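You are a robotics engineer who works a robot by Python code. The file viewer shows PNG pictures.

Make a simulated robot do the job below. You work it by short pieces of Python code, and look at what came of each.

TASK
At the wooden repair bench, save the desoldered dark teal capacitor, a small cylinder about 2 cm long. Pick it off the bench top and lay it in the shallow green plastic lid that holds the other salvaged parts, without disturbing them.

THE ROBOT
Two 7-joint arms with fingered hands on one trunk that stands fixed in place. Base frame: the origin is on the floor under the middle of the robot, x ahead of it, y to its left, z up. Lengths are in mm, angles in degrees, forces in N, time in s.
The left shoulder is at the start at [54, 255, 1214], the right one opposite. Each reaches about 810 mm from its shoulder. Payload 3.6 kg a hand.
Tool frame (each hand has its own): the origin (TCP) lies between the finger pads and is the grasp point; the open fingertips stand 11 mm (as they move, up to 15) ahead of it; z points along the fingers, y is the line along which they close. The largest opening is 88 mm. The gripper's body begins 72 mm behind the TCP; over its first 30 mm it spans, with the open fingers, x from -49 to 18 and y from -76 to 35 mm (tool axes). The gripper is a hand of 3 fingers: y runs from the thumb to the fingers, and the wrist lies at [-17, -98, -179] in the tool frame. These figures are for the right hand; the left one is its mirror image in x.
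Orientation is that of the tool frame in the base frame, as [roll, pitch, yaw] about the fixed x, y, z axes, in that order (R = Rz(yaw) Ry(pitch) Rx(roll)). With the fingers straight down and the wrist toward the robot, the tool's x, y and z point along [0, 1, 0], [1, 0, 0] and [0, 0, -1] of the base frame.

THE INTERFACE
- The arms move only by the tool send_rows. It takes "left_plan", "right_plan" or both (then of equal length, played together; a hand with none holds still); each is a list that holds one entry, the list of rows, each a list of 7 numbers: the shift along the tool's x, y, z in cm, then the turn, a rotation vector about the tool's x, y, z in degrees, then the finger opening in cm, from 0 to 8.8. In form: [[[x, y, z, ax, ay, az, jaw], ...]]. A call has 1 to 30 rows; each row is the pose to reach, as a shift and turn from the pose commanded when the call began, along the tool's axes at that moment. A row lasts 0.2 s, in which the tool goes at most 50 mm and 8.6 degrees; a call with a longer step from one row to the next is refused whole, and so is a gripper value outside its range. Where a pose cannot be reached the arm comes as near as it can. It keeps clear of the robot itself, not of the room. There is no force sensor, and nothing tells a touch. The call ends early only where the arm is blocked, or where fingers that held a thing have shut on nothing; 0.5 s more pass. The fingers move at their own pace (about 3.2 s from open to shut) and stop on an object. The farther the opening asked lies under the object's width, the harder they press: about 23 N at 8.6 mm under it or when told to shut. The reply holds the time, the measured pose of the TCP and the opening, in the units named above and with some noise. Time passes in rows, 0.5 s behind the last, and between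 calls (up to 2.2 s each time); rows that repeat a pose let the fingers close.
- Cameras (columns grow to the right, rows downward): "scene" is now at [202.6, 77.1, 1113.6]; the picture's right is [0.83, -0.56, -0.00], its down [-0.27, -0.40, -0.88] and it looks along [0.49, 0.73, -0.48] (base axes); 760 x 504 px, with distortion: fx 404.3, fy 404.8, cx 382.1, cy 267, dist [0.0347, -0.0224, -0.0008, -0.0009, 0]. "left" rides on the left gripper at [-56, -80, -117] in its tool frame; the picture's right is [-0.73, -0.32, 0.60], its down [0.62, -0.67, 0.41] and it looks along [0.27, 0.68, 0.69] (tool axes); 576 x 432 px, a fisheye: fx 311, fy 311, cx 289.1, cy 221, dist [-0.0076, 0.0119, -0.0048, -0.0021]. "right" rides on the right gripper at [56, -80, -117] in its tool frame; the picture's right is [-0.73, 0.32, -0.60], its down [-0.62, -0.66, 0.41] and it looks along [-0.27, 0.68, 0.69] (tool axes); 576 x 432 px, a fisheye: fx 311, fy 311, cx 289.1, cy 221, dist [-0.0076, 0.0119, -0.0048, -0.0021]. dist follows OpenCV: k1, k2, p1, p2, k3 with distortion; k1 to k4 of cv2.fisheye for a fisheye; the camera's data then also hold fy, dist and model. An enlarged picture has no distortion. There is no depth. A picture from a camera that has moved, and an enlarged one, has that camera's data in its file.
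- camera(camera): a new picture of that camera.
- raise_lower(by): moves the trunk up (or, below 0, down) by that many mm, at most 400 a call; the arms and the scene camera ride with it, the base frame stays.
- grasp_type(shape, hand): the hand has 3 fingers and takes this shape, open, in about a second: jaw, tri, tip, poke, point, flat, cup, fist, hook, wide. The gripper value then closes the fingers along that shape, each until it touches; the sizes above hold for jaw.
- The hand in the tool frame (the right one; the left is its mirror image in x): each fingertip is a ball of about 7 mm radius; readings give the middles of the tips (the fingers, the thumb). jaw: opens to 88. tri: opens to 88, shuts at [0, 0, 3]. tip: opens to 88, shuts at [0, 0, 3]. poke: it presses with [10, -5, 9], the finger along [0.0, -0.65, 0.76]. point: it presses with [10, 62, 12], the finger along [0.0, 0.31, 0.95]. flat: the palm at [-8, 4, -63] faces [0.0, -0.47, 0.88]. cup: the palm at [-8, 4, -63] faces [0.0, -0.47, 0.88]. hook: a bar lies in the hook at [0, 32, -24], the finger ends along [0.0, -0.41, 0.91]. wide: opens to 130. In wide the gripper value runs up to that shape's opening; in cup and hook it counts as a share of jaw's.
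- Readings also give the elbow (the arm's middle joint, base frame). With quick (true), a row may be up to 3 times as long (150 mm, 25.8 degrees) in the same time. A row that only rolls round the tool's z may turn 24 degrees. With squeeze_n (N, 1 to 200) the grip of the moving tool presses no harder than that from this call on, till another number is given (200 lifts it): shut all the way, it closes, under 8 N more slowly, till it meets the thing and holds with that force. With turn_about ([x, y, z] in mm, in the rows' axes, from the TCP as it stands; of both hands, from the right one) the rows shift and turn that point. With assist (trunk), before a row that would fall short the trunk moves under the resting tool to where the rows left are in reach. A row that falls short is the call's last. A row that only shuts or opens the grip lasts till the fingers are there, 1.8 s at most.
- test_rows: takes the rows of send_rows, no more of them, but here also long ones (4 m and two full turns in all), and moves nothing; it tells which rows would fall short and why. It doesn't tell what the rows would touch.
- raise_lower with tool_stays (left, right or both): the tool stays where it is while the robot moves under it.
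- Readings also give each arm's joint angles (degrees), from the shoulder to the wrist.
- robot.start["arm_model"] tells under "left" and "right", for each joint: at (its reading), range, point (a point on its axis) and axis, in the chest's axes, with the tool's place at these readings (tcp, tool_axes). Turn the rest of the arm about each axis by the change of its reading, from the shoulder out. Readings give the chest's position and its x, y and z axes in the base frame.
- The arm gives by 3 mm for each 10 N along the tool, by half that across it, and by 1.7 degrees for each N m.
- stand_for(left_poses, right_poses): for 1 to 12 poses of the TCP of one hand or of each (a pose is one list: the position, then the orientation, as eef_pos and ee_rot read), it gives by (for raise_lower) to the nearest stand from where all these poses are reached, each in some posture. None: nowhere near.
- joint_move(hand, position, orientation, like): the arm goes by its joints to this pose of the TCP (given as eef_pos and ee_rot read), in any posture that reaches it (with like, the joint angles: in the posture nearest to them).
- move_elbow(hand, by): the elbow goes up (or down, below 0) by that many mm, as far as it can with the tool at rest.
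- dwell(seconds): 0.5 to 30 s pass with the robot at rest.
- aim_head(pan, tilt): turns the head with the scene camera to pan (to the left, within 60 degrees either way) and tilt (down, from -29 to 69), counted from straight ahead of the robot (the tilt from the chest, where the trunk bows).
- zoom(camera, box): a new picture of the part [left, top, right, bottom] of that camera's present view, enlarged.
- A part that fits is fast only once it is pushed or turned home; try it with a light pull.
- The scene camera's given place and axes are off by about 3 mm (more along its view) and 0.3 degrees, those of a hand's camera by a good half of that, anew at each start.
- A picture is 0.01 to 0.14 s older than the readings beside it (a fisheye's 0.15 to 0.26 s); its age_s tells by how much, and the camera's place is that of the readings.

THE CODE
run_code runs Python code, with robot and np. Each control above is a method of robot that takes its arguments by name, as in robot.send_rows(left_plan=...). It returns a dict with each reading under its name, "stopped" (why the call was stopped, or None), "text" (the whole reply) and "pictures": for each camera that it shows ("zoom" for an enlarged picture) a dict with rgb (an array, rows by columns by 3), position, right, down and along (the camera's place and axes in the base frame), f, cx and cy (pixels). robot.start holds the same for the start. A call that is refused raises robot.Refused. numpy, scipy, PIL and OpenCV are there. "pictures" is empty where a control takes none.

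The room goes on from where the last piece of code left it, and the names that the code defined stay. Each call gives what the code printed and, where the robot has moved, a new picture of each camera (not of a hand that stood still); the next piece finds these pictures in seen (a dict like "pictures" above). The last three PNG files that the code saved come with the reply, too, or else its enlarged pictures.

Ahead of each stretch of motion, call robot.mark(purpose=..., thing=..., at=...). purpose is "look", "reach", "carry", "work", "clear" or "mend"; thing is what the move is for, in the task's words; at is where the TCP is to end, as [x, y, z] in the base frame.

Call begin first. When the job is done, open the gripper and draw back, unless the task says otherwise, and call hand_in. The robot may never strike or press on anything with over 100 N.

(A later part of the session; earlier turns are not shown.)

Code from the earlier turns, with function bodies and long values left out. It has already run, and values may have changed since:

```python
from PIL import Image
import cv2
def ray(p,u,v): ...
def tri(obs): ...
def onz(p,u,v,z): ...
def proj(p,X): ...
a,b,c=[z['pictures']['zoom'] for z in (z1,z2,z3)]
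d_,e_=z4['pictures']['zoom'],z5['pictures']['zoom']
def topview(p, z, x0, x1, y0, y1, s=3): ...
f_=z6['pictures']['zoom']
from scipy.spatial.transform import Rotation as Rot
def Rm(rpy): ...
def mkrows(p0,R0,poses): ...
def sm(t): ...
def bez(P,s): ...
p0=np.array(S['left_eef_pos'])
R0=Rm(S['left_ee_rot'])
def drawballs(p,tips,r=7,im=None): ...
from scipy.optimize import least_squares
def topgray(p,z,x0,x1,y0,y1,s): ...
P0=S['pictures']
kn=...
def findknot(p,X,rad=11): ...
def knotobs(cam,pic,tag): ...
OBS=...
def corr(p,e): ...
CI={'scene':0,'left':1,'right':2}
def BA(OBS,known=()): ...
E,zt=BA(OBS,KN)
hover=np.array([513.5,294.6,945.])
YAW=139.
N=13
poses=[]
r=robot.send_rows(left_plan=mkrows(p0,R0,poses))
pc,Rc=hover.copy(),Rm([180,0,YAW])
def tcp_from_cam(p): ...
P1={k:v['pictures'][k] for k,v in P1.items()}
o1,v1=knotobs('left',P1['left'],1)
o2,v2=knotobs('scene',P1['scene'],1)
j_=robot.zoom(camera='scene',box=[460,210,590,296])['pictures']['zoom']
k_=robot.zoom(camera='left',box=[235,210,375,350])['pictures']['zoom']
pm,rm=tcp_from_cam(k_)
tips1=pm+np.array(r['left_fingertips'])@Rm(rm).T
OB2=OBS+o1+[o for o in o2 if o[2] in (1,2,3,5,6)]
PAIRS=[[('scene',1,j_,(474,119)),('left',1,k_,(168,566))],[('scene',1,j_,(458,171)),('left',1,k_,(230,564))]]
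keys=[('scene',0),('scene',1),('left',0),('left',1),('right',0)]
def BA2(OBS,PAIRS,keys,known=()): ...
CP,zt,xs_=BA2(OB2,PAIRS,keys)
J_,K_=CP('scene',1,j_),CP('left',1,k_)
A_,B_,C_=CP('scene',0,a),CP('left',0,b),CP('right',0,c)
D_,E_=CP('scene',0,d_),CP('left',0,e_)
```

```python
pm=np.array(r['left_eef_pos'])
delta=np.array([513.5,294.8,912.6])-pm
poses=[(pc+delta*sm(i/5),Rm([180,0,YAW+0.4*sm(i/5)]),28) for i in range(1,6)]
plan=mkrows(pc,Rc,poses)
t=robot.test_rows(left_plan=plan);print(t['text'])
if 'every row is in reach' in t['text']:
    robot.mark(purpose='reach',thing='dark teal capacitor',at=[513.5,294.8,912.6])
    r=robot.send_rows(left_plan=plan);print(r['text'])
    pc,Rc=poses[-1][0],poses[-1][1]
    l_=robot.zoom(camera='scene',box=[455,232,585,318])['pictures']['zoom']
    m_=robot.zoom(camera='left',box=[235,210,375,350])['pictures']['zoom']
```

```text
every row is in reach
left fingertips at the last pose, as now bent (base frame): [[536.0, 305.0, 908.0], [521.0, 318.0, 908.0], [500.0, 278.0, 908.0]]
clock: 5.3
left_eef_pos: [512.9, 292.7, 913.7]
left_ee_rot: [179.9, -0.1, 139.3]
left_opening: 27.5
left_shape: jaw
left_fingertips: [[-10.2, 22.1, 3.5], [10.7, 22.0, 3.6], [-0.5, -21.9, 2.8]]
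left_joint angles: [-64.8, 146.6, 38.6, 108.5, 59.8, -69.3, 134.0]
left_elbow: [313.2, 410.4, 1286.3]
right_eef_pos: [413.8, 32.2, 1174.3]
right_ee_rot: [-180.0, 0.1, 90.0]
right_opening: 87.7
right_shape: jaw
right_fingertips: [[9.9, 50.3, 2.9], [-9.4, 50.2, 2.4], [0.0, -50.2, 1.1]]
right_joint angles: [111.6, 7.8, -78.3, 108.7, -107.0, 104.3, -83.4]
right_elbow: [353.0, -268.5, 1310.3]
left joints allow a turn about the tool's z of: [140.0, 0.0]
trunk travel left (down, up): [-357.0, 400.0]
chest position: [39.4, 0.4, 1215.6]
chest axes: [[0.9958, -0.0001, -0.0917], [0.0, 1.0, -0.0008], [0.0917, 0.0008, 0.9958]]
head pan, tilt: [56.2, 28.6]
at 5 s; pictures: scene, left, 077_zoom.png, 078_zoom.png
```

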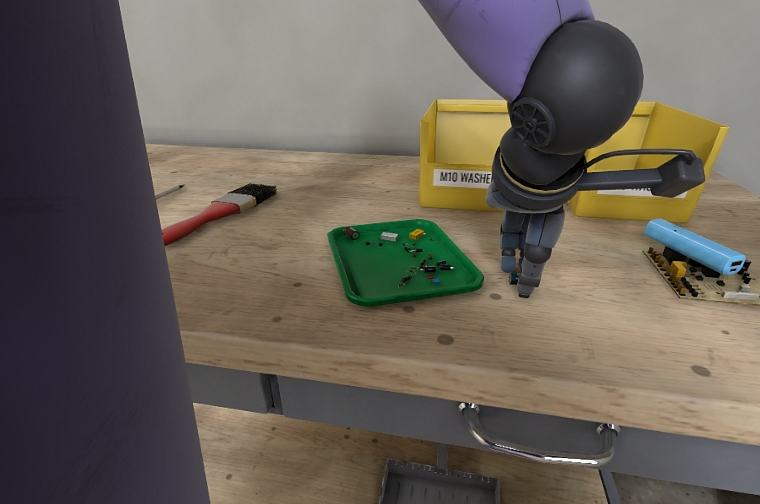

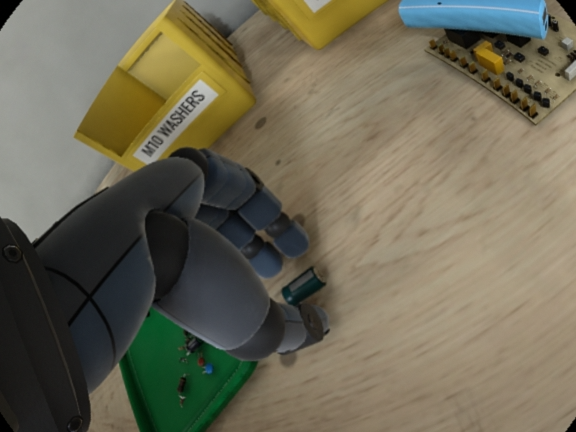

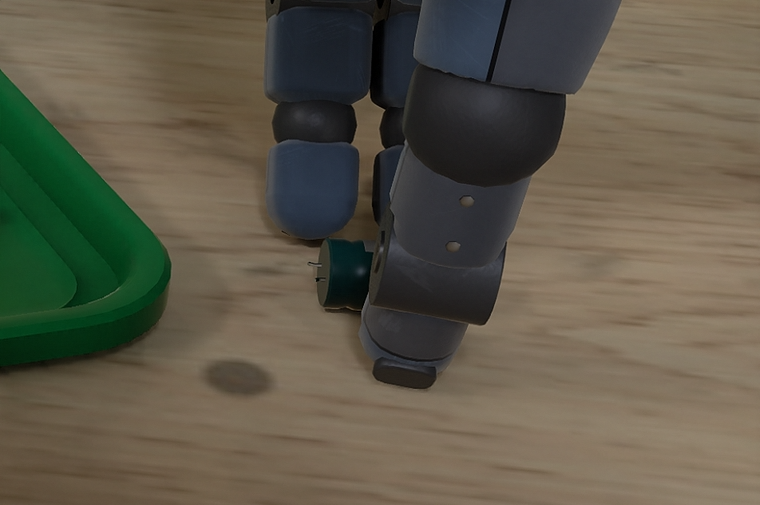

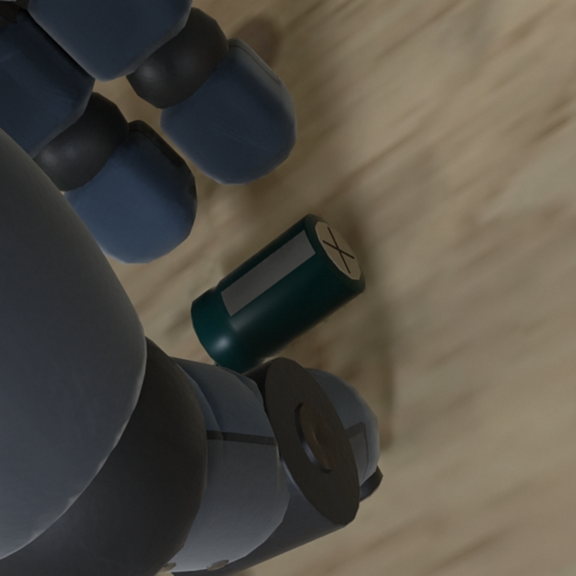

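```python
L_,M_=CP('scene',1,l_),CP('left',1,m_)
print(tcp_from_cam(m_))
print('finger +x',tri([(L_,312,194),(M_,137,205)]))
print('thumb',tri([(L_,411,327),(M_,316,437)]))
print('dots now',tri([(L_,467,201),(M_,168,566)]),tri([(L_,453,246),(M_,230,564)]))
print('dots before',tri([(J_,474,119),(K_,168,566)]),tri([(J_,458,171),(K_,230,564)]))
print('cap top end',onz(M_,338,251,zt+6.2))
print('cap lead end',onz(L_,324,273,zt+6.2), onz(L_,238,377,zt), onz(A_,212,373,zt))
Rn=Rm(r['left_ee_rot'])
print('cap in tool',Rn.T@(np.array([513.6,294.8,906.4])-r['left_eef_pos']))
print('cap top end in tool via cam',Rn.T@(onz(M_,338,251,zt+6.2)-tri([(L_,312,194),(M_,137,205)])[0])+r['left_fingertips'][1])
```

```text
(array([513.5, 295.6, 913.8]), array([179.9,  -0.2, 139.2]))
finger +x (array([517.7, 317.2, 910.9]), [np.float64(0.1), np.float64(0.1)])
thumb (array([497.6, 277.9, 909.2]), [np.float64(0.6), np.float64(0.6)])
dots now (array([484.5, 264.1, 943.7]), [np.float64(0.0), np.float64(0.0)]) (array([485.4, 265.1, 934.7]), [np.float64(0.5), np.float64(0.5)])
dots before (array([483.5, 264.4, 978.6]), [np.float64(0.0), np.float64(0.0)]) (array([484.2, 265.5, 969.4]), [np.float64(0.4), np.float64(0.4)])
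cap top end [519.61772447 284.81591491 906.4723005 ]
cap lead end [503.81777205 301.58948729 906.4723005 ] [474.38380885 293.1778306  900.2723005 ] [474.44519317 293.18213835 900.2723005 ]
cap in tool [0.82597044 2.03580444 7.30501698]
cap top end in tool via cam [-11.87919638  -1.30856532   7.94762359]
at 5 s; pictures: none, as the robot has not moved
```

```python
l2=robot.zoom(camera='scene',box=[455,232,585,318])['pictures']['zoom']
m2=robot.zoom(camera='left',box=[235,210,375,350])['pictures']['zoom']
for q in (k_,m_,m2): print({a_:b_ for a_,b_ in q.items() if a_!='rgb'})
pl=robot.camera(camera='left')['pictures']['left']
o3,v3=knotobs('left',pl,2)
for o in o3: print(o[2],onz(CP('left',1,o[3]),*o[4],zt).round(1), xs_[19+2*o[2]:21+2*o[2]].round(1))
Image.fromarray(v3).save('knots.png')
Image.fromarray(np.hstack([m_['rgb'],m2['rgb']])).save('l.png')
Image.fromarray(np.hstack([topview(K_,zt+6.2,485,545,265,325,10),topview(CP('left',1,m2),zt+6.2,485,545,265,325,10)])).save('t.png')
```

```text
{'position': array([ 501.7,  197.7, 1063.7]), 'right': array([ 0.3437, -0.7212, -0.6014]), 'down': array([-0.9067, -0.0882, -0.4125]), 'along': array([ 0.2444,  0.6871, -0.6842]), 'f': 1176.3, 'cx': 220.0, 'cy': 42.3, 'age_s': 0.242}
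{'position': array([ 503.5,  197.3, 1029.3]), 'right': array([ 0.3494, -0.7191, -0.6006]), 'down': array([-0.9062, -0.0965, -0.4116]), 'along': array([ 0.2381,  0.6881, -0.6854]), 'f': 1176.3, 'cx': 220.0, 'cy': 42.3, 'age_s': 0.233}
{'position': array([ 503.5,  197.3, 1029.3]), 'right': array([ 0.3494, -0.7191, -0.6006]), 'down': array([-0.9062, -0.0965, -0.4116]), 'along': array([ 0.2381,  0.6881, -0.6854]), 'f': 1176.3, 'cx': 220.0, 'cy': 42.3, 'age_s': 0.233}
0 [544.4 323.4 900.3] [547.8 321.6]
1 [474.2 293.1 900.3] [474.  293.3]
4 [633.2 401.4 900.3] [636.2 406.3]
7 [589.8 355.3 900.3] [592.2 361. ]
at 5 s; pictures: knots.png, l.png, t.png
```

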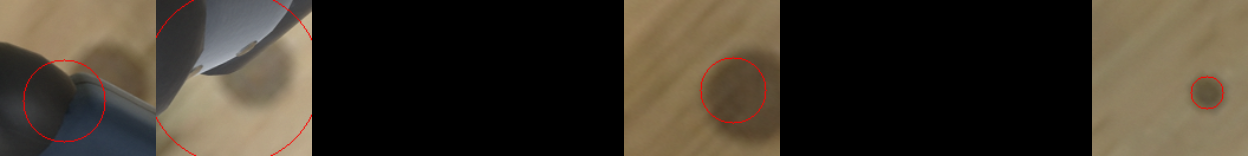

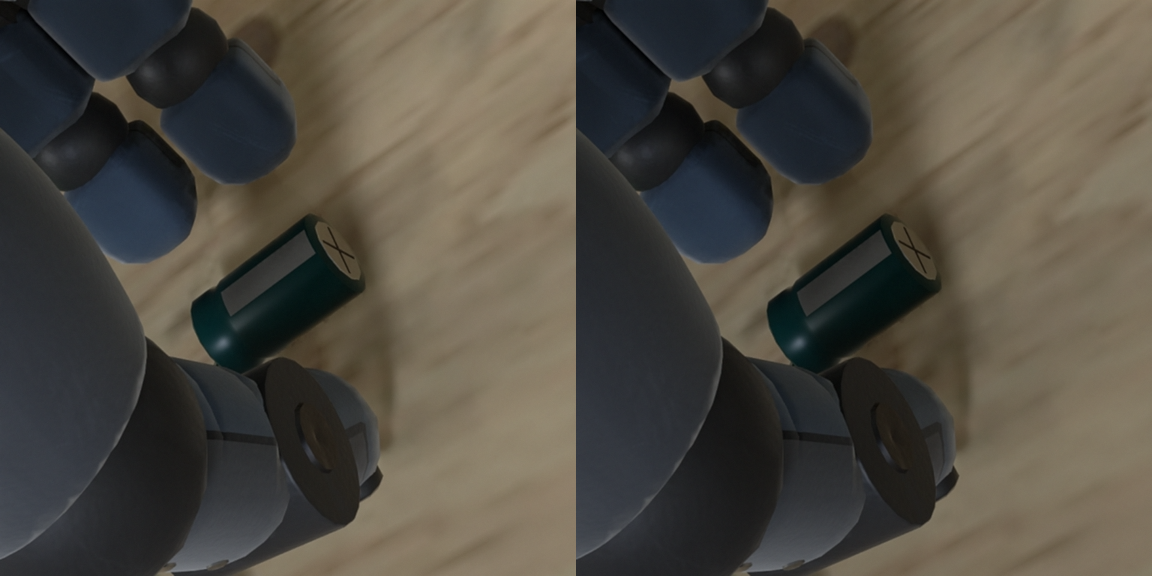

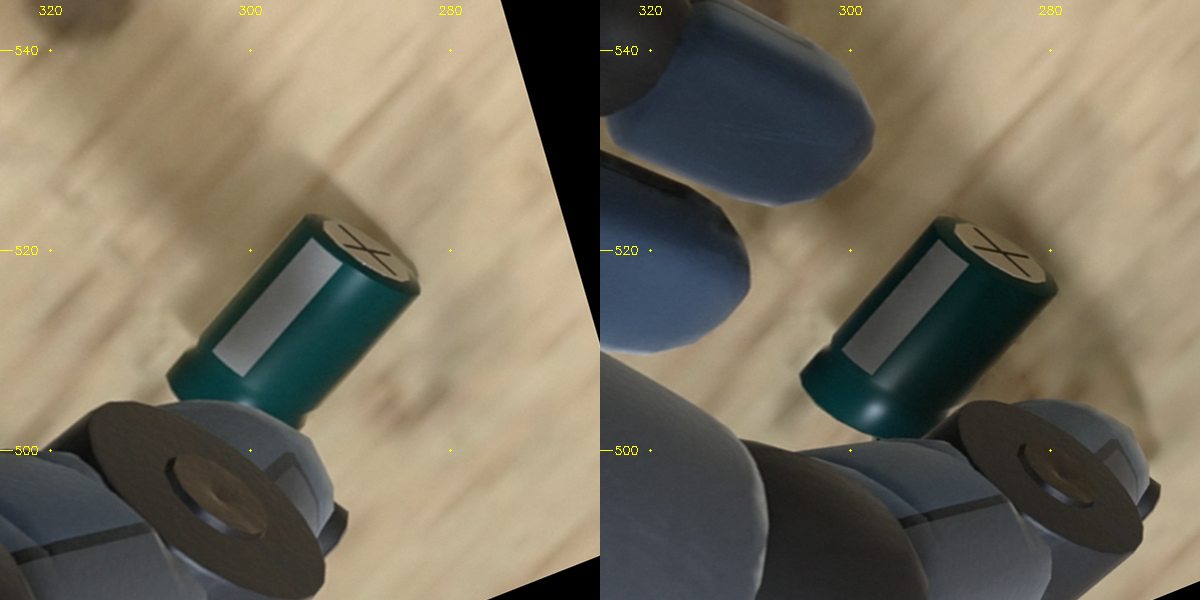

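```python
robot.mark(purpose='reach',thing='dark teal capacitor',at=[513,293.5,912.6])
pn=pc+[0,0,-0.7]
r=robot.send_rows(left_plan=mkrows(pc,Rc,[(pn,Rc,22),(pn,Rc,0)]),squeeze_n=6);print(r['text'])
pc=pn
l3=robot.zoom(camera='scene',box=[455,232,585,318])['pictures']['zoom']
m3=robot.zoom(camera='left',box=[235,210,375,350])['pictures']['zoom']
```

```text
clock: 7.4
left_eef_pos: [512.6, 293.0, 913.3]
left_ee_rot: [179.9, -0.1, 139.2]
left_opening: 10.7
left_shape: jaw
left_fingertips: [[-9.9, 11.4, 2.9], [10.1, 11.8, 3.2], [-0.1, -11.7, 2.7]]
left_joint angles: [-64.8, 146.5, 38.6, 108.5, 59.7, -69.3, 134.0]
left_elbow: [316.7, 411.1, 1288.8]
right_eef_pos: [413.9, 32.2, 1174.3]
right_ee_rot: [-180.0, 0.1, 90.0]
right_opening: 87.7
right_shape: jaw
right_fingertips: [[9.9, 50.3, 2.9], [-9.4, 50.2, 2.4], [0.0, -50.2, 1.1]]
right_joint angles: [111.6, 7.8, -78.3, 108.7, -107.0, 104.3, -83.4]
right_elbow: [353.0, -268.5, 1310.3]
left joints allow a turn about the tool's z of: [140.0, 0.0]
trunk travel left (down, up): [-357.0, 400.0]
chest position: [39.4, 0.4, 1215.6]
chest axes: [[0.9958, -0.0001, -0.0917], [0.0, 1.0, -0.0008], [0.0917, 0.0008, 0.9958]]
head pan, tilt: [56.2, 28.6]
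at 7 s; pictures: scene, left, 088_zoom.png, 089_zoom.png
```

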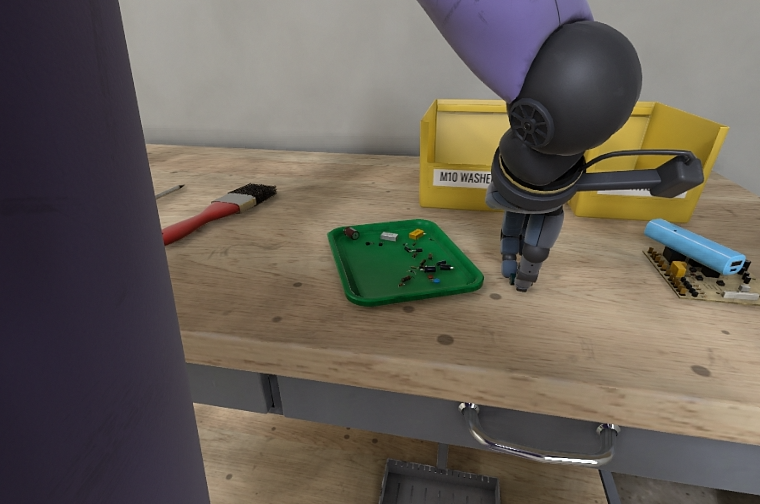

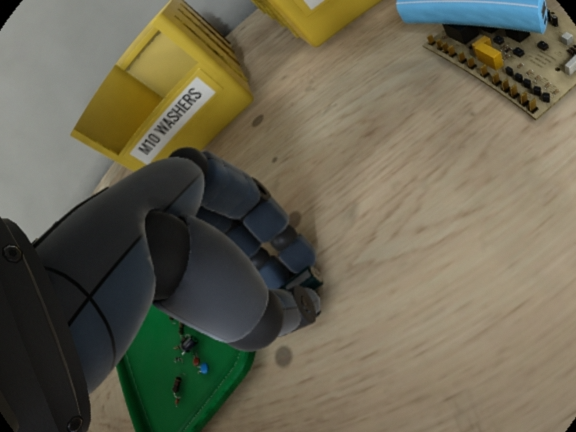

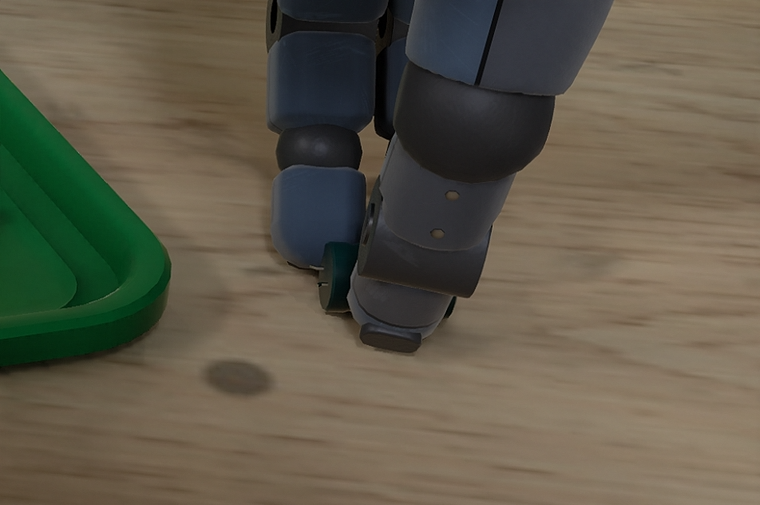

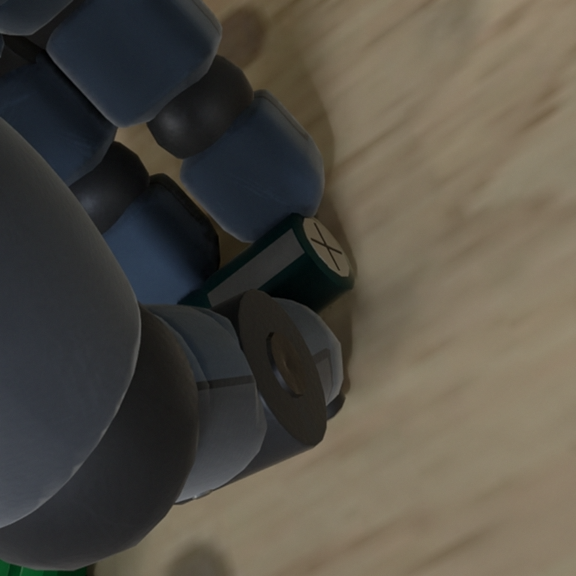

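```python
L3,M3=CP('scene',1,l3),CP('left',1,m3)
pl=robot.camera(camera='left')['pictures']['left']
o3,v3=knotobs('left',pl,2)
for o in o3: print(o[2],onz(CP('left',1,o[3]),*o[4],zt).round(1), xs_[19+2*o[2]:21+2*o[2]].round(1))
Image.fromarray(v3).save('knots.png')
print('cap top end',onz(M3,328,247,zt+6.2),'lead end',onz(L3,327,277,zt+6.2))
print('dots now',tri([(L3,451,195),(M3,183,501)]),tri([(L3,437,233),(M3,203,494)]))
for z in (909,910,911): print(z,onz(L3,320,221,z).round(1),onz(M3,264,182,z).round(1),onz(L3,399,296,z).round(1))
F_=CP('left',0,f_)
im=topview(F_,zt+2,340,600,250,530)
place=np.array([419,412.])
for tx,ty,rr in [(-10,20,8),(10,20,8),(0,-20,10),(0,0,6),(-5,0,6),(5,0,6)]:
    q=place+(Rc@[tx,ty,0])[:2]; cv2.circle(im,(int((530-q[1])*3),int((600-q[0])*3)),rr*3,(255,255,255),1)
Image.fromarray(im).save('t.png')
pm=np.array(r['left_eef_pos']);off=pc-pm;print(off)
pe=np.r_[place,pm[2]+8]+off
N=14
poses=[(bez([pc,pc+[0,0,65],pe+[0,0,60],pe],sm(i/N)),Rc,0) for i in range(1,N+1)]
print(np.round([q[0] for q in poses]))
print(robot.test_rows(left_plan=mkrows(pc,Rc,poses))['text'])
n1=robot.zoom(camera='left',box=[130,310,250,430])['pictures']['zoom']
n2=robot.zoom(camera='scene',box=[370,235,490,315])['pictures']['zoom']
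Image.fromarray(np.hstack([np.clip(n1['rgb']*1.6,0,255).astype(np.uint8),np.pad(np.clip(n2['rgb']*1.6,0,255).astype(np.uint8),((0,576-n2['rgb'].shape[0]),(0,0),(0,0)))])).save('l.png')
```

```text
0 [543.2 323.9 900.3] [547.8 321.6]
1 [474.  292.8 900.3] [474.  293.3]
4 [635.3 404.6 900.3] [636.2 406.3]
7 [591.7 359.7 900.3] [592.2 361. ]
cap top end [519.43806612 286.45202596 906.4723005 ] lead end [503.17840035 300.37181285 906.4723005 ]
dots now (array([488.9, 269. , 940.2]), [np.float64(1.1), np.float64(1.1)]) (array([489.4, 271.4, 933.1]), [np.float64(0.1), np.float64(0.1)])
909 [513.9 311.7 909. ] [525.2 298.  909. ] [504.6 286.6 909. ]
910 [512.3 310.5 910. ] [525.  297.2 910. ] [503.1 285.6 910. ]
911 [510.8 309.4 911. ] [524.8 296.3 911. ] [501.7 284.6 911. ]
[ 2.3  2.6 -4.4]
[[515. 296. 912.]
 [514. 297. 919.]
 [511. 300. 929.]
 [505. 308. 940.]
 [496. 320. 950.]
 [483. 336. 957.]
 [468. 355. 960.]
 [453. 374. 959.]
 [441. 390. 953.]
 [431. 402. 945.]
 [425. 410. 936.]
 [422. 414. 926.]
 [421. 415. 919.]
 [421. 415. 917.]]
every row is in reach
left fingertips at the last pose, as now bent (base frame): [[435.0, 415.0, 916.0], [420.0, 428.0, 916.0], [413.0, 404.0, 917.0]]
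at 7 s; pictures: scene, knots.png, t.png, l.png
```

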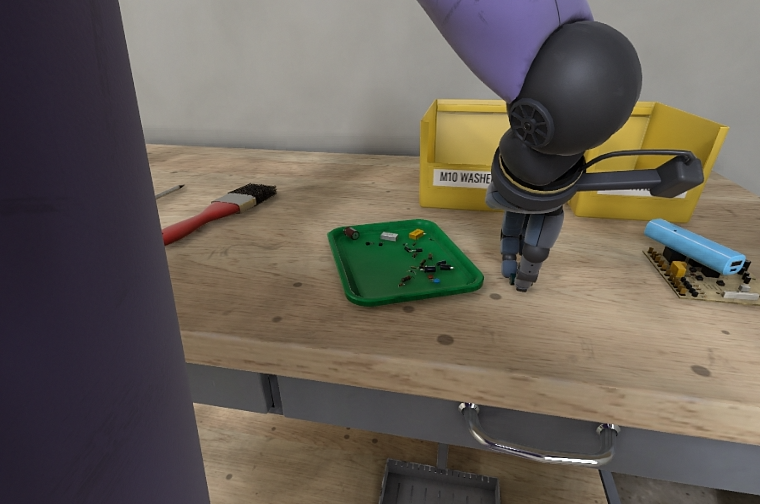

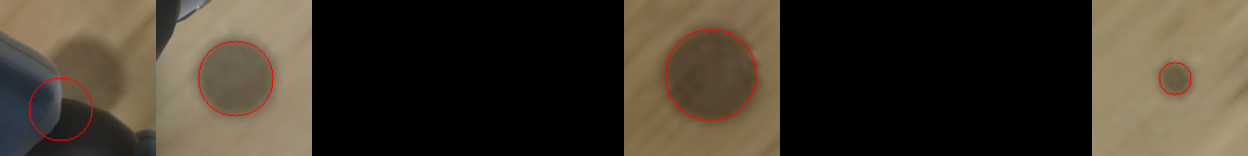

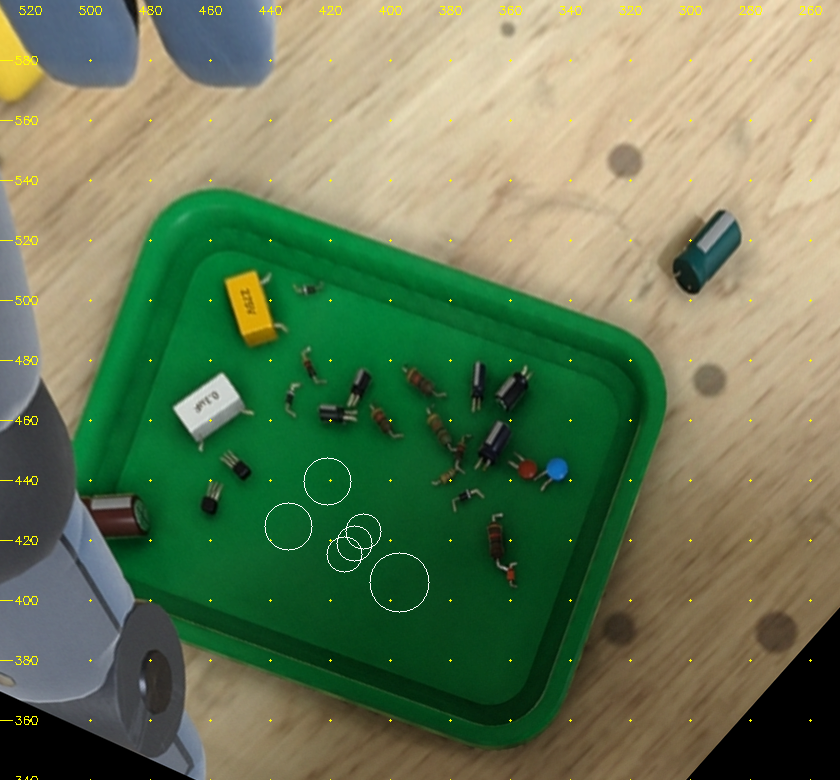

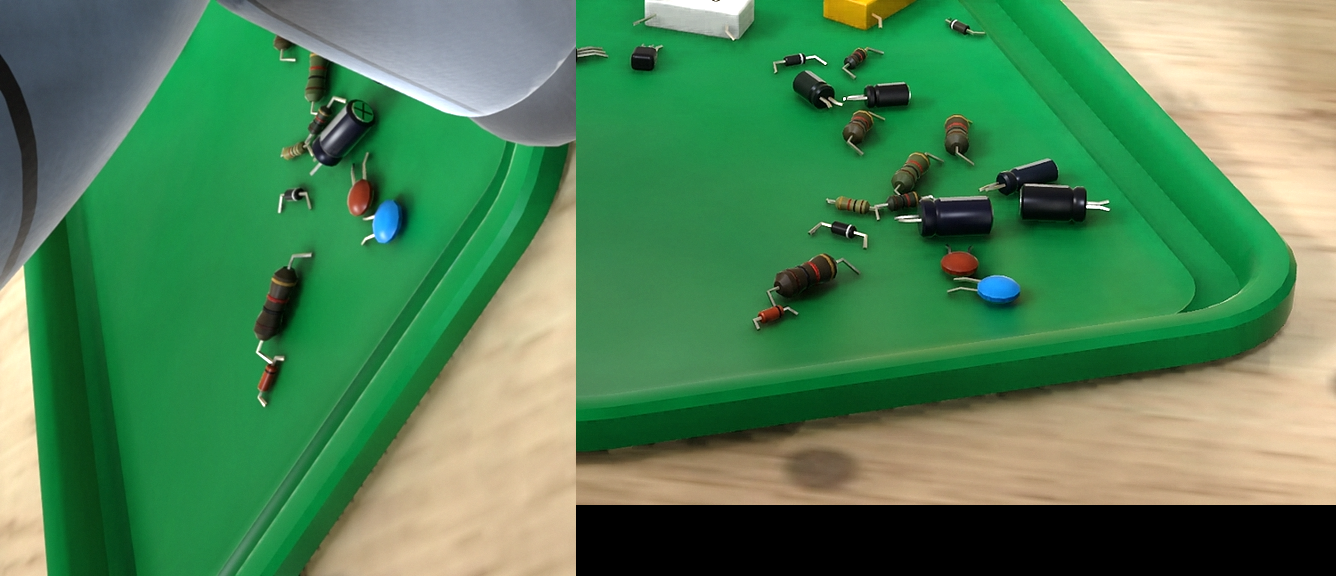

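```python
z_pick=pm[2]
robot.mark(purpose='carry',thing='dark teal capacitor',at=[419,412,915.5])
poses=[(bez([pc,pc+[0,0,18],pc+[-4,4,32]],sm(i/5)),Rc,0) for i in range(1,6)]
r=robot.send_rows(left_plan=mkrows(pc,Rc,poses));print(r['text'])
pc=poses[-1][0]
l4=robot.zoom(camera='scene',box=[455,212,585,298])['pictures']['zoom']
m4=robot.zoom(camera='left',box=[235,210,375,350])['pictures']['zoom']
```

```text
clock: 8.8
left_eef_pos: [509.3, 296.9, 943.3]
left_ee_rot: [179.9, -0.1, 139.2]
left_opening: 8.6
left_shape: jaw
left_fingertips: [[-10.1, 9.4, 2.8], [10.5, 10.3, 3.3], [-0.6, -12.9, 1.7]]
left_joint angles: [-59.9, 144.5, 38.9, 111.6, 62.5, -70.9, 131.4]
left_elbow: [302.9, 420.4, 1305.0]
right_eef_pos: [413.9, 32.3, 1174.3]
right_ee_rot: [-180.0, 0.1, 90.1]
right_opening: 87.7
right_shape: jaw
right_fingertips: [[9.9, 50.3, 2.9], [-9.4, 50.2, 2.4], [0.0, -50.2, 1.1]]
right_joint angles: [111.6, 7.8, -78.3, 108.7, -107.0, 104.3, -83.4]
right_elbow: [353.0, -268.5, 1310.3]
left joints allow a turn about the tool's z of: [160.0, -20.0]
trunk travel left (down, up): [-357.0, 400.0]
chest position: [39.4, 0.5, 1215.6]
chest axes: [[0.9958, -0.0001, -0.0917], [0.0, 1.0, -0.0008], [0.0917, 0.0008, 0.9958]]
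head pan, tilt: [56.2, 28.6]
at 9 s; pictures: scene, left, 101_zoom.png, 102_zoom.png
```

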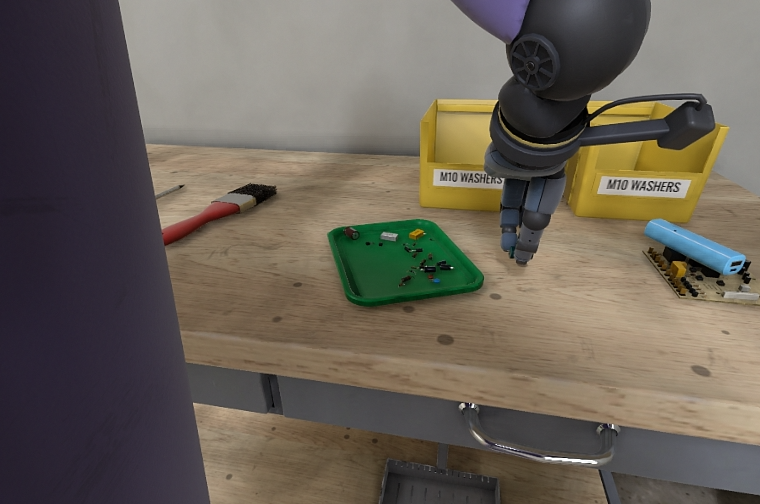

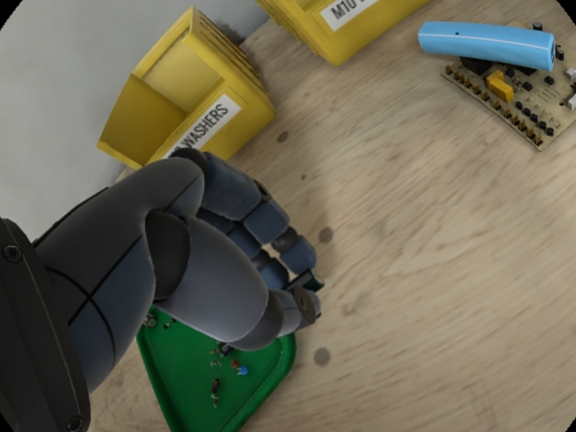

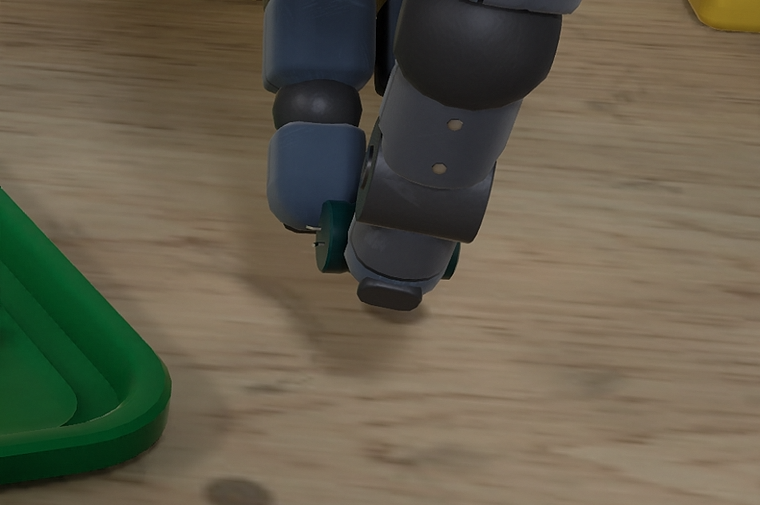

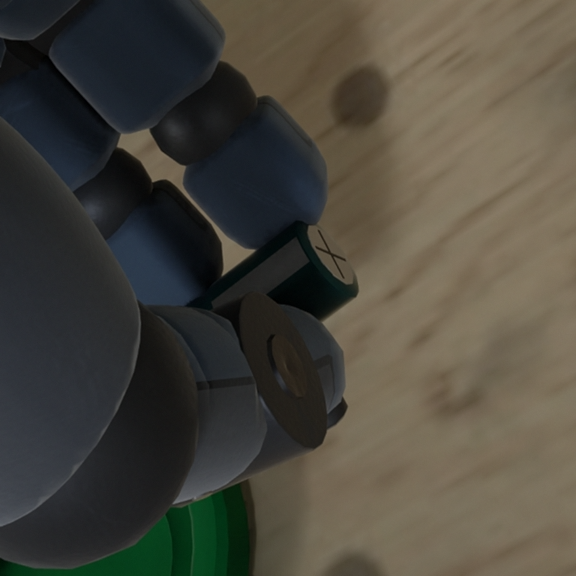

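```python
pe=np.array([420.5,413.5,919.])
N=11
poses=[(bez([pc,pc+[-25,32,12],pe+[4,-5,42],pe],sm(i/N)),Rc,0) for i in range(1,N+1)]
print(np.round([q[0] for q in poses]))
plan=mkrows(pc,Rc,poses)
t=robot.test_rows(left_plan=plan);print(t['text'])
if 'every row is in reach' in t['text']:
    robot.mark(purpose='carry',thing='dark teal capacitor',at=[419,412,915.5])
    r=robot.send_rows(left_plan=plan);print(r['text'])
    pc=poses[-1][0]
    l5=robot.zoom(camera='scene',box=[320,218,450,304])['pictures']['zoom']
    m5=robot.zoom(camera='left',box=[235,210,375,350])['pictures']['zoom']
```

```text
[[509. 302. 942.]
 [504. 309. 944.]
 [494. 321. 947.]
 [481. 337. 949.]
 [466. 357. 951.]
 [450. 376. 949.]
 [437. 393. 945.]
 [428. 404. 937.]
 [423. 411. 929.]
 [421. 413. 922.]
 [420. 414. 919.]]
every row is in reach
left fingertips at the last pose, as now bent (base frame): [[434.0, 413.0, 918.0], [419.0, 426.0, 918.0], [411.0, 402.0, 919.0]]
clock: 11.3
left_eef_pos: [417.7, 411.9, 921.2]
left_ee_rot: [179.9, -0.1, 139.2]
left_opening: 8.6
left_shape: jaw
left_fingertips: [[-10.1, 9.4, 2.8], [10.5, 10.3, 3.3], [-0.6, -12.9, 1.7]]
left_joint angles: [-49.2, 118.4, 21.6, 127.3, 43.2, -69.9, 127.3]
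left_elbow: [198.5, 526.2, 1283.7]
right_eef_pos: [413.8, 32.5, 1174.3]
right_ee_rot: [-180.0, 0.1, 90.1]
right_opening: 87.7
right_shape: jaw
right_fingertips: [[9.9, 50.3, 2.9], [-9.4, 50.2, 2.4], [0.0, -50.2, 1.1]]
right_joint angles: [111.6, 7.9, -78.3, 108.6, -107.0, 104.2, -83.5]
right_elbow: [353.0, -268.5, 1310.3]
left joints allow a turn about the tool's z of: [360.0, -80.0]
trunk travel left (down, up): [-357.0, 400.0]
chest position: [38.9, 0.9, 1215.6]
chest axes: [[0.9958, -0.0001, -0.0913], [-0.0001, 1.0, -0.0012], [0.0913, 0.0012, 0.9958]]
head pan, tilt: [56.2, 28.6]
at 11 s; pictures: scene, left, 106_zoom.png, 107_zoom.png
```

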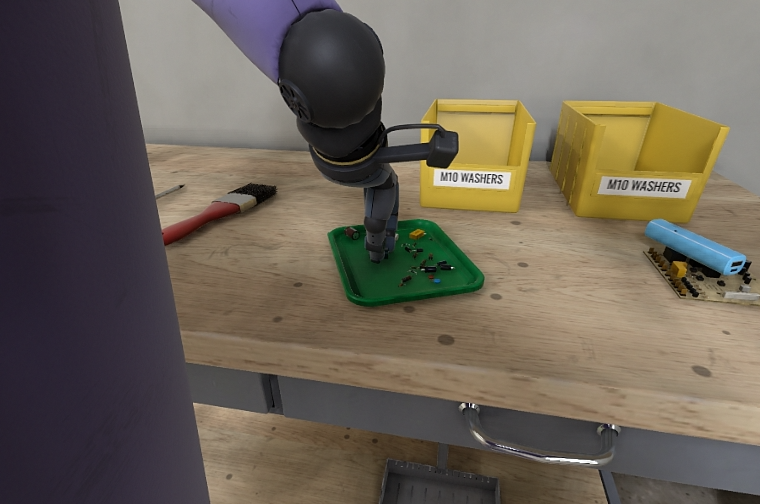

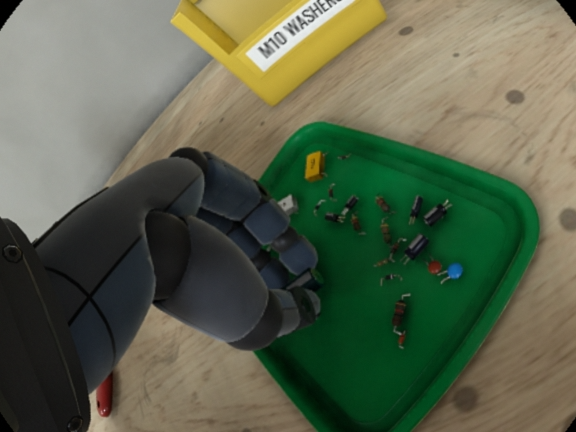

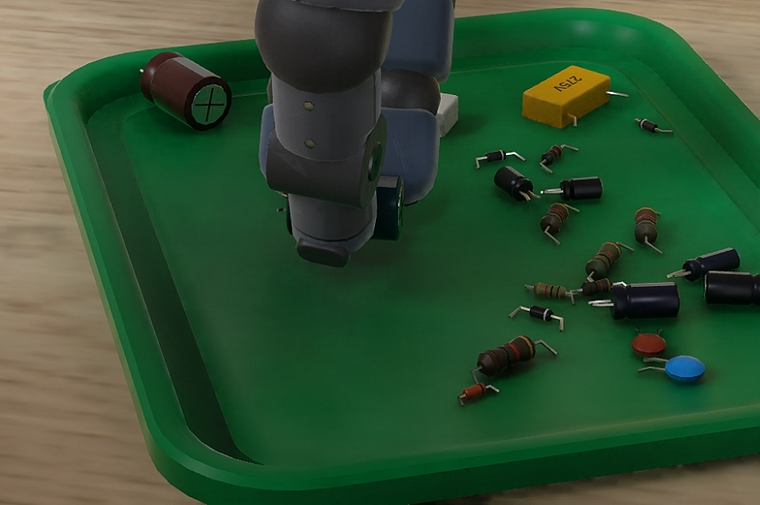

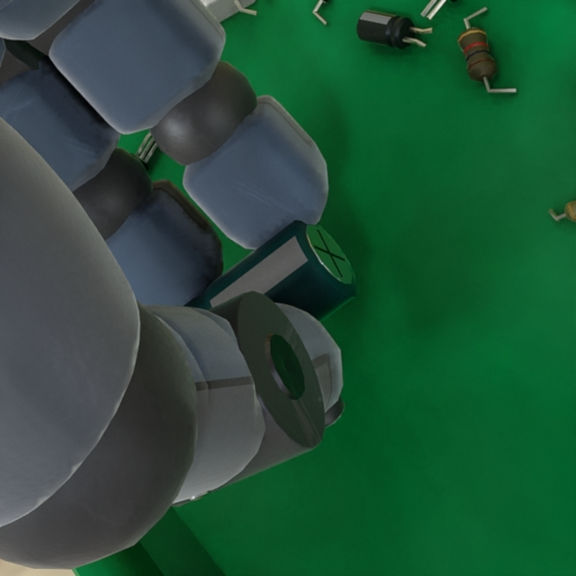

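```python
L5,M5=CP('scene',1,l5),CP('left',1,m5)
print('cap end now',tri([(L5,400,207),(M5,330,254)]))
L4,M4=CP('scene',1,l4),CP('left',1,m4)
print('dot lift',tri([(L4,440,169),(M4,203,494)]),'dot now',tri([(L5,309,143),(M5,203,494)]))
N1,N2=CP('left',1,n1),CP('scene',1,n2)
for pa,pb,pe_ in [((311,256),(859-576,273),(345,234)),((311,207),(865-576,247),(323,233)),((279,211),(810-576,236),(308,255)),((265,405),(758-576,330),(396,277)),((388,220),(998-576,289),(364,173))]:
    print(tri([(N1,*pa),(N2,*pb),(E_,*pe_)]))
print('black cap end',tri([(N1,363,111),(N2,991-576,215),(E_,306,175)]),'diam',38*np.dot(np.array([457,364,905])-N2['position'],N2['along'])/N2['f'])
```

```text
cap end now (array([424. , 404.8, 915.1]), [np.float64(0.6), np.float64(0.6)])
dot lift (array([487. , 275. , 963.4]), [np.float64(0.3), np.float64(0.3)]) dot now (array([394.9, 390.1, 941.9]), [np.float64(0.5), np.float64(0.5)])
(array([428.2, 362.8, 902. ]), [np.float64(0.4), np.float64(0.4), np.float64(0.3)])
(array([434.3, 369.2, 901.7]), [np.float64(0.3), np.float64(0.6), np.float64(0.5)])
(array([429.8, 378.3, 901.8]), [np.float64(0.3), np.float64(0.2), np.float64(0.4)])
(array([404.1, 357.9, 902. ]), [np.float64(0.2), np.float64(0.2), np.float64(0.2)])
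(array([442.8, 344.2, 903.2]), [np.float64(0.3), np.float64(0.2), np.float64(0.1)])
black cap end (array([455.8, 361.4, 905.1]), [np.float64(0.3), np.float64(0.2), np.float64(0.2)]) diam 6.503703159714159
at 11 s; pictures: none, as the robot has not moved
```

```python
robot.mark(purpose='carry',thing='dark teal capacitor',at=[418,412,914.3])
poses=[(pc+np.array([0,0,-7.0])*s,Rc,0) for s in (0.4,0.75,0.93,1.0)]
r=robot.send_rows(left_plan=mkrows(pc,Rc,poses));print(r['text'])
pc=poses[-1][0]
l6=robot.zoom(camera='scene',box=[320,218,450,304])['pictures']['zoom']
m6=robot.zoom(camera='left',box=[235,210,375,350])['pictures']['zoom']
```

```text
clock: 12.5
left_eef_pos: [418.7, 413.2, 913.6]
left_ee_rot: [179.9, -0.1, 139.3]
left_opening: 8.6
left_shape: jaw
left_fingertips: [[-10.1, 9.4, 2.8], [10.5, 10.3, 3.3], [-0.6, -12.9, 1.7]]
left_joint angles: [-51.0, 118.9, 21.9, 126.5, 42.2, -69.3, 128.3]
left_elbow: [197.8, 519.7, 1280.8]
right_eef_pos: [413.7, 32.5, 1174.4]
right_ee_rot: [-180.0, 0.1, 90.1]
right_opening: 87.7
right_shape: jaw
right_fingertips: [[9.9, 50.3, 2.9], [-9.4, 50.2, 2.4], [0.0, -50.2, 1.1]]
right_joint angles: [111.6, 7.8, -78.3, 108.6, -107.0, 104.2, -83.5]
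right_elbow: [353.0, -268.5, 1310.3]
left joints allow a turn about the tool's z of: [360.0, -80.0]
trunk travel left (down, up): [-357.0, 400.0]
chest position: [37.1, 2.2, 1215.0]
chest axes: [[0.9958, -0.0001, -0.0911], [0.0, 1.0, -0.0011], [0.0911, 0.0011, 0.9958]]
head pan, tilt: [56.2, 28.6]
at 12 s; pictures: scene, left, 110_zoom.png, 111_zoom.png
```

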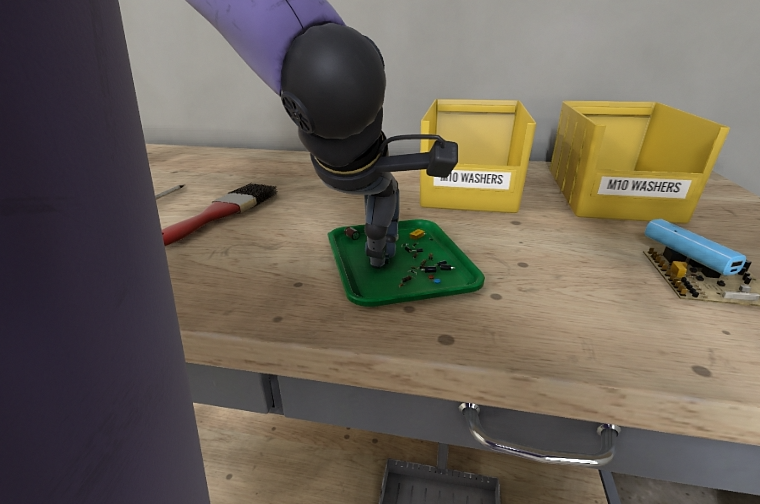

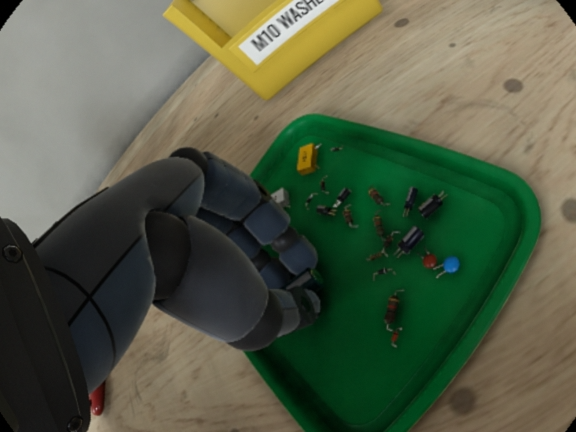

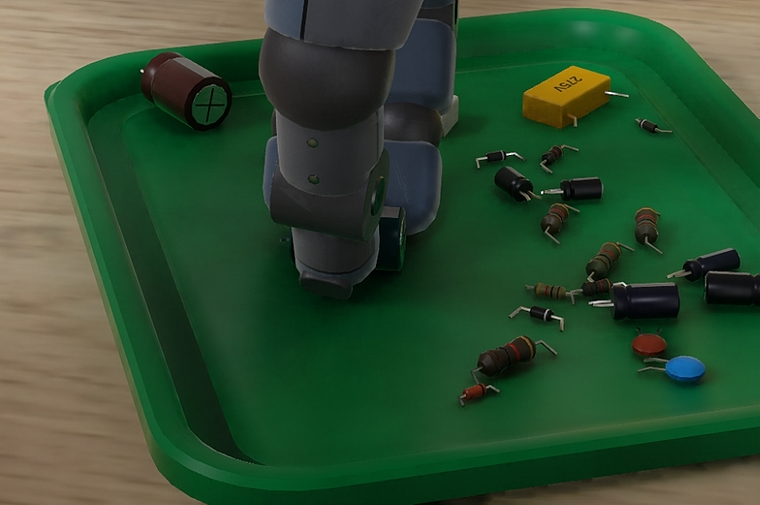

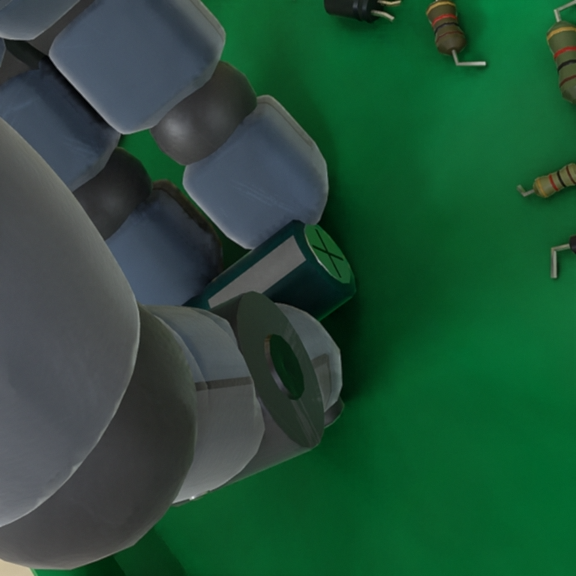

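```python
robot.mark(purpose='clear',thing='dark teal capacitor',at=[418.7,413.2,916])
poses=[(pc+np.array([0,0,dz]),Rc,j) for dz,j in ((0.2,13),(0.7,16.5),(1.5,20),(2.5,24))]
r=robot.send_rows(left_plan=mkrows(pc,Rc,poses));print(r['text'])
pc=poses[-1][0]
l7=robot.zoom(camera='scene',box=[320,218,450,304])['pictures']['zoom']
m7=robot.zoom(camera='left',box=[235,210,375,350])['pictures']['zoom']
```

```text
clock: 14.4
left_eef_pos: [420.3, 412.5, 916.7]
left_ee_rot: [179.9, 0.0, 139.2]
left_opening: 23.4
left_shape: jaw
left_fingertips: [[-9.7, 18.7, 4.6], [10.3, 18.9, 4.2], [1.0, -19.4, 2.0]]
left_joint angles: [-50.5, 118.9, 21.9, 126.7, 42.6, -69.4, 128.0]
left_elbow: [202.4, 524.4, 1282.5]
right_eef_pos: [413.8, 32.5, 1174.4]
right_ee_rot: [-180.0, 0.1, 90.1]
right_opening: 87.7
right_shape: jaw
right_fingertips: [[9.9, 50.3, 2.9], [-9.4, 50.2, 2.4], [0.0, -50.2, 1.1]]
right_joint angles: [111.6, 7.8, -78.3, 108.6, -107.0, 104.2, -83.5]
right_elbow: [353.0, -268.5, 1310.3]
left joints allow a turn about the tool's z of: [360.0, -80.0]
trunk travel left (down, up): [-357.0, 400.0]
chest position: [37.3, 2.2, 1214.9]
chest axes: [[0.9958, -0.0001, -0.0913], [0.0, 1.0, -0.0012], [0.0913, 0.0012, 0.9958]]
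head pan, tilt: [56.2, 28.6]
at 14 s; pictures: scene, left, 114_zoom.png, 115_zoom.png
```

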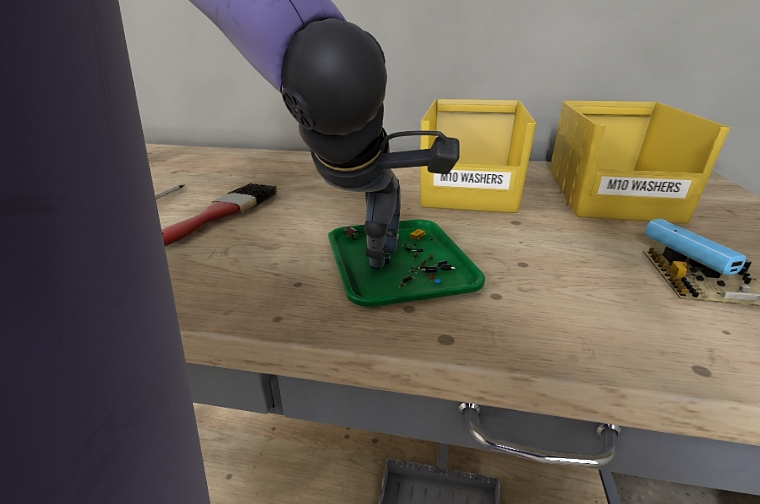

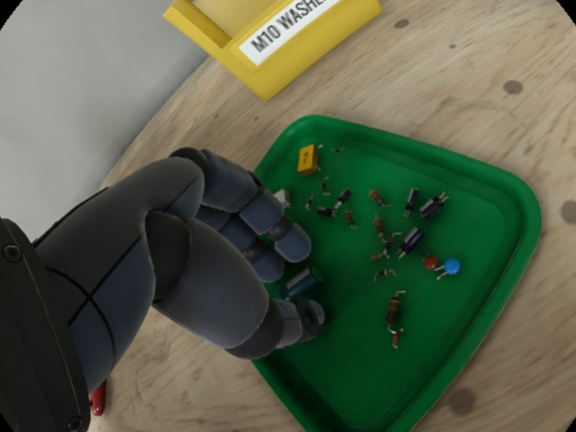

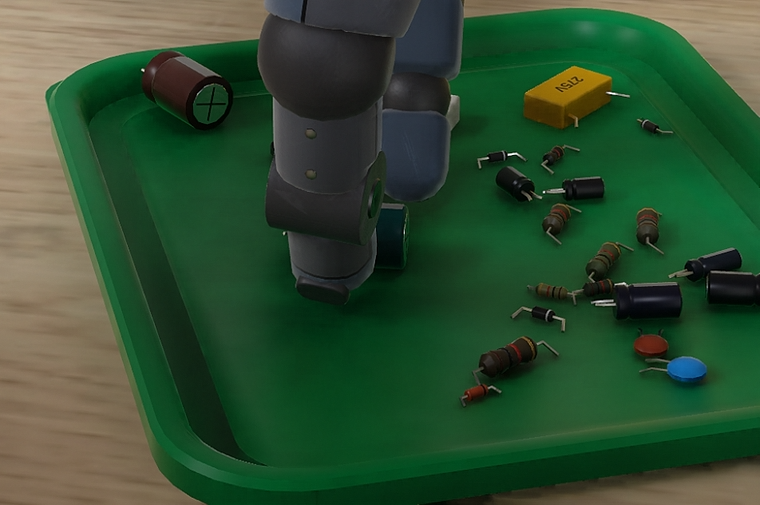

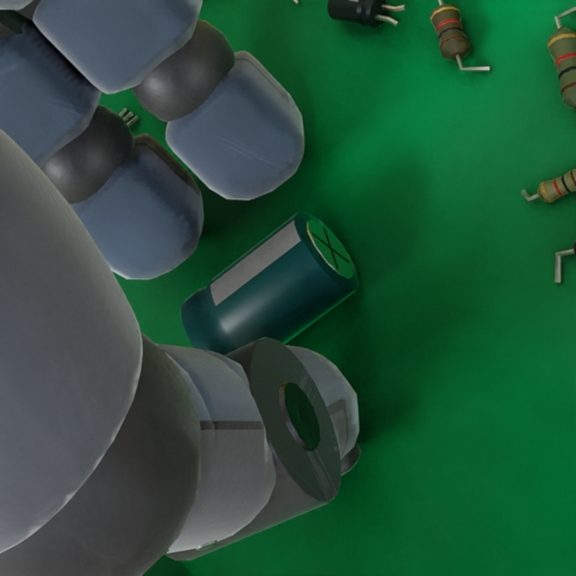

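```python
pe=np.array([395,405,1050.])
N=10
js=[24,24,30,38,46,54,62,70,78,86]
poses=[(bez([pc,pc+[0,0,80],pe],sm(i/N)),Rc,js[i-1]) for i in range(1,N+1)]
plan=mkrows(pc,Rc,poses)
t=robot.test_rows(left_plan=plan);print(t['text'])
if 'every row is in reach' in t['text']:
    robot.mark(purpose='clear',thing='dark teal capacitor',at=[394,404,1052])
    r=robot.send_rows(left_plan=plan);print(r['text'])
    pc=poses[-1][0]
    l8=robot.zoom(camera='scene',box=[320,205,495,320])['pictures']['zoom']
    l9=robot.zoom(camera='scene',box=[320,218,450,304])['pictures']['zoom']
    Image.fromarray(np.vstack([d_['rgb'],l8['rgb']])).save('before_after.png')
    Image.fromarray(l9['rgb']).save('after.png')
```

```text
every row is in reach
left fingertips at the last pose, as now bent (base frame): [[414.0, 412.0, 1048.0], [399.0, 425.0, 1048.0], [380.0, 389.0, 1050.0]]
clock: 16.7
left_eef_pos: [395.3, 402.1, 1050.6]
left_ee_rot: [179.9, -0.1, 139.2]
left_opening: 83.0
left_shape: jaw
left_fingertips: [[-9.7, 50.3, 3.8], [10.7, 50.2, 4.2], [0.0, -49.4, 1.9]]
left_joint angles: [-18.9, 110.1, 20.3, 137.1, 62.7, -84.2, 110.0]
left_elbow: [128.4, 542.4, 1309.3]
right_eef_pos: [413.8, 32.5, 1174.3]
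right_ee_rot: [-180.0, 0.1, 90.0]
right_opening: 87.7
right_shape: jaw
right_fingertips: [[9.9, 50.3, 2.9], [-9.4, 50.2, 2.4], [0.0, -50.2, 1.1]]
right_joint angles: [111.6, 7.9, -78.3, 108.6, -107.0, 104.2, -83.5]
right_elbow: [353.0, -268.5, 1310.3]
left joints allow a turn about the tool's z of: [260.0, -90.0]
trunk travel left (down, up): [-357.0, 400.0]
chest position: [37.0, 2.3, 1214.9]
chest axes: [[0.9958, -0.0001, -0.0911], [0.0, 1.0, -0.0012], [0.0911, 0.0012, 0.9958]]
head pan, tilt: [56.2, 28.6]
at 17 s; pictures: scene, left, before_after.png, after.png
```

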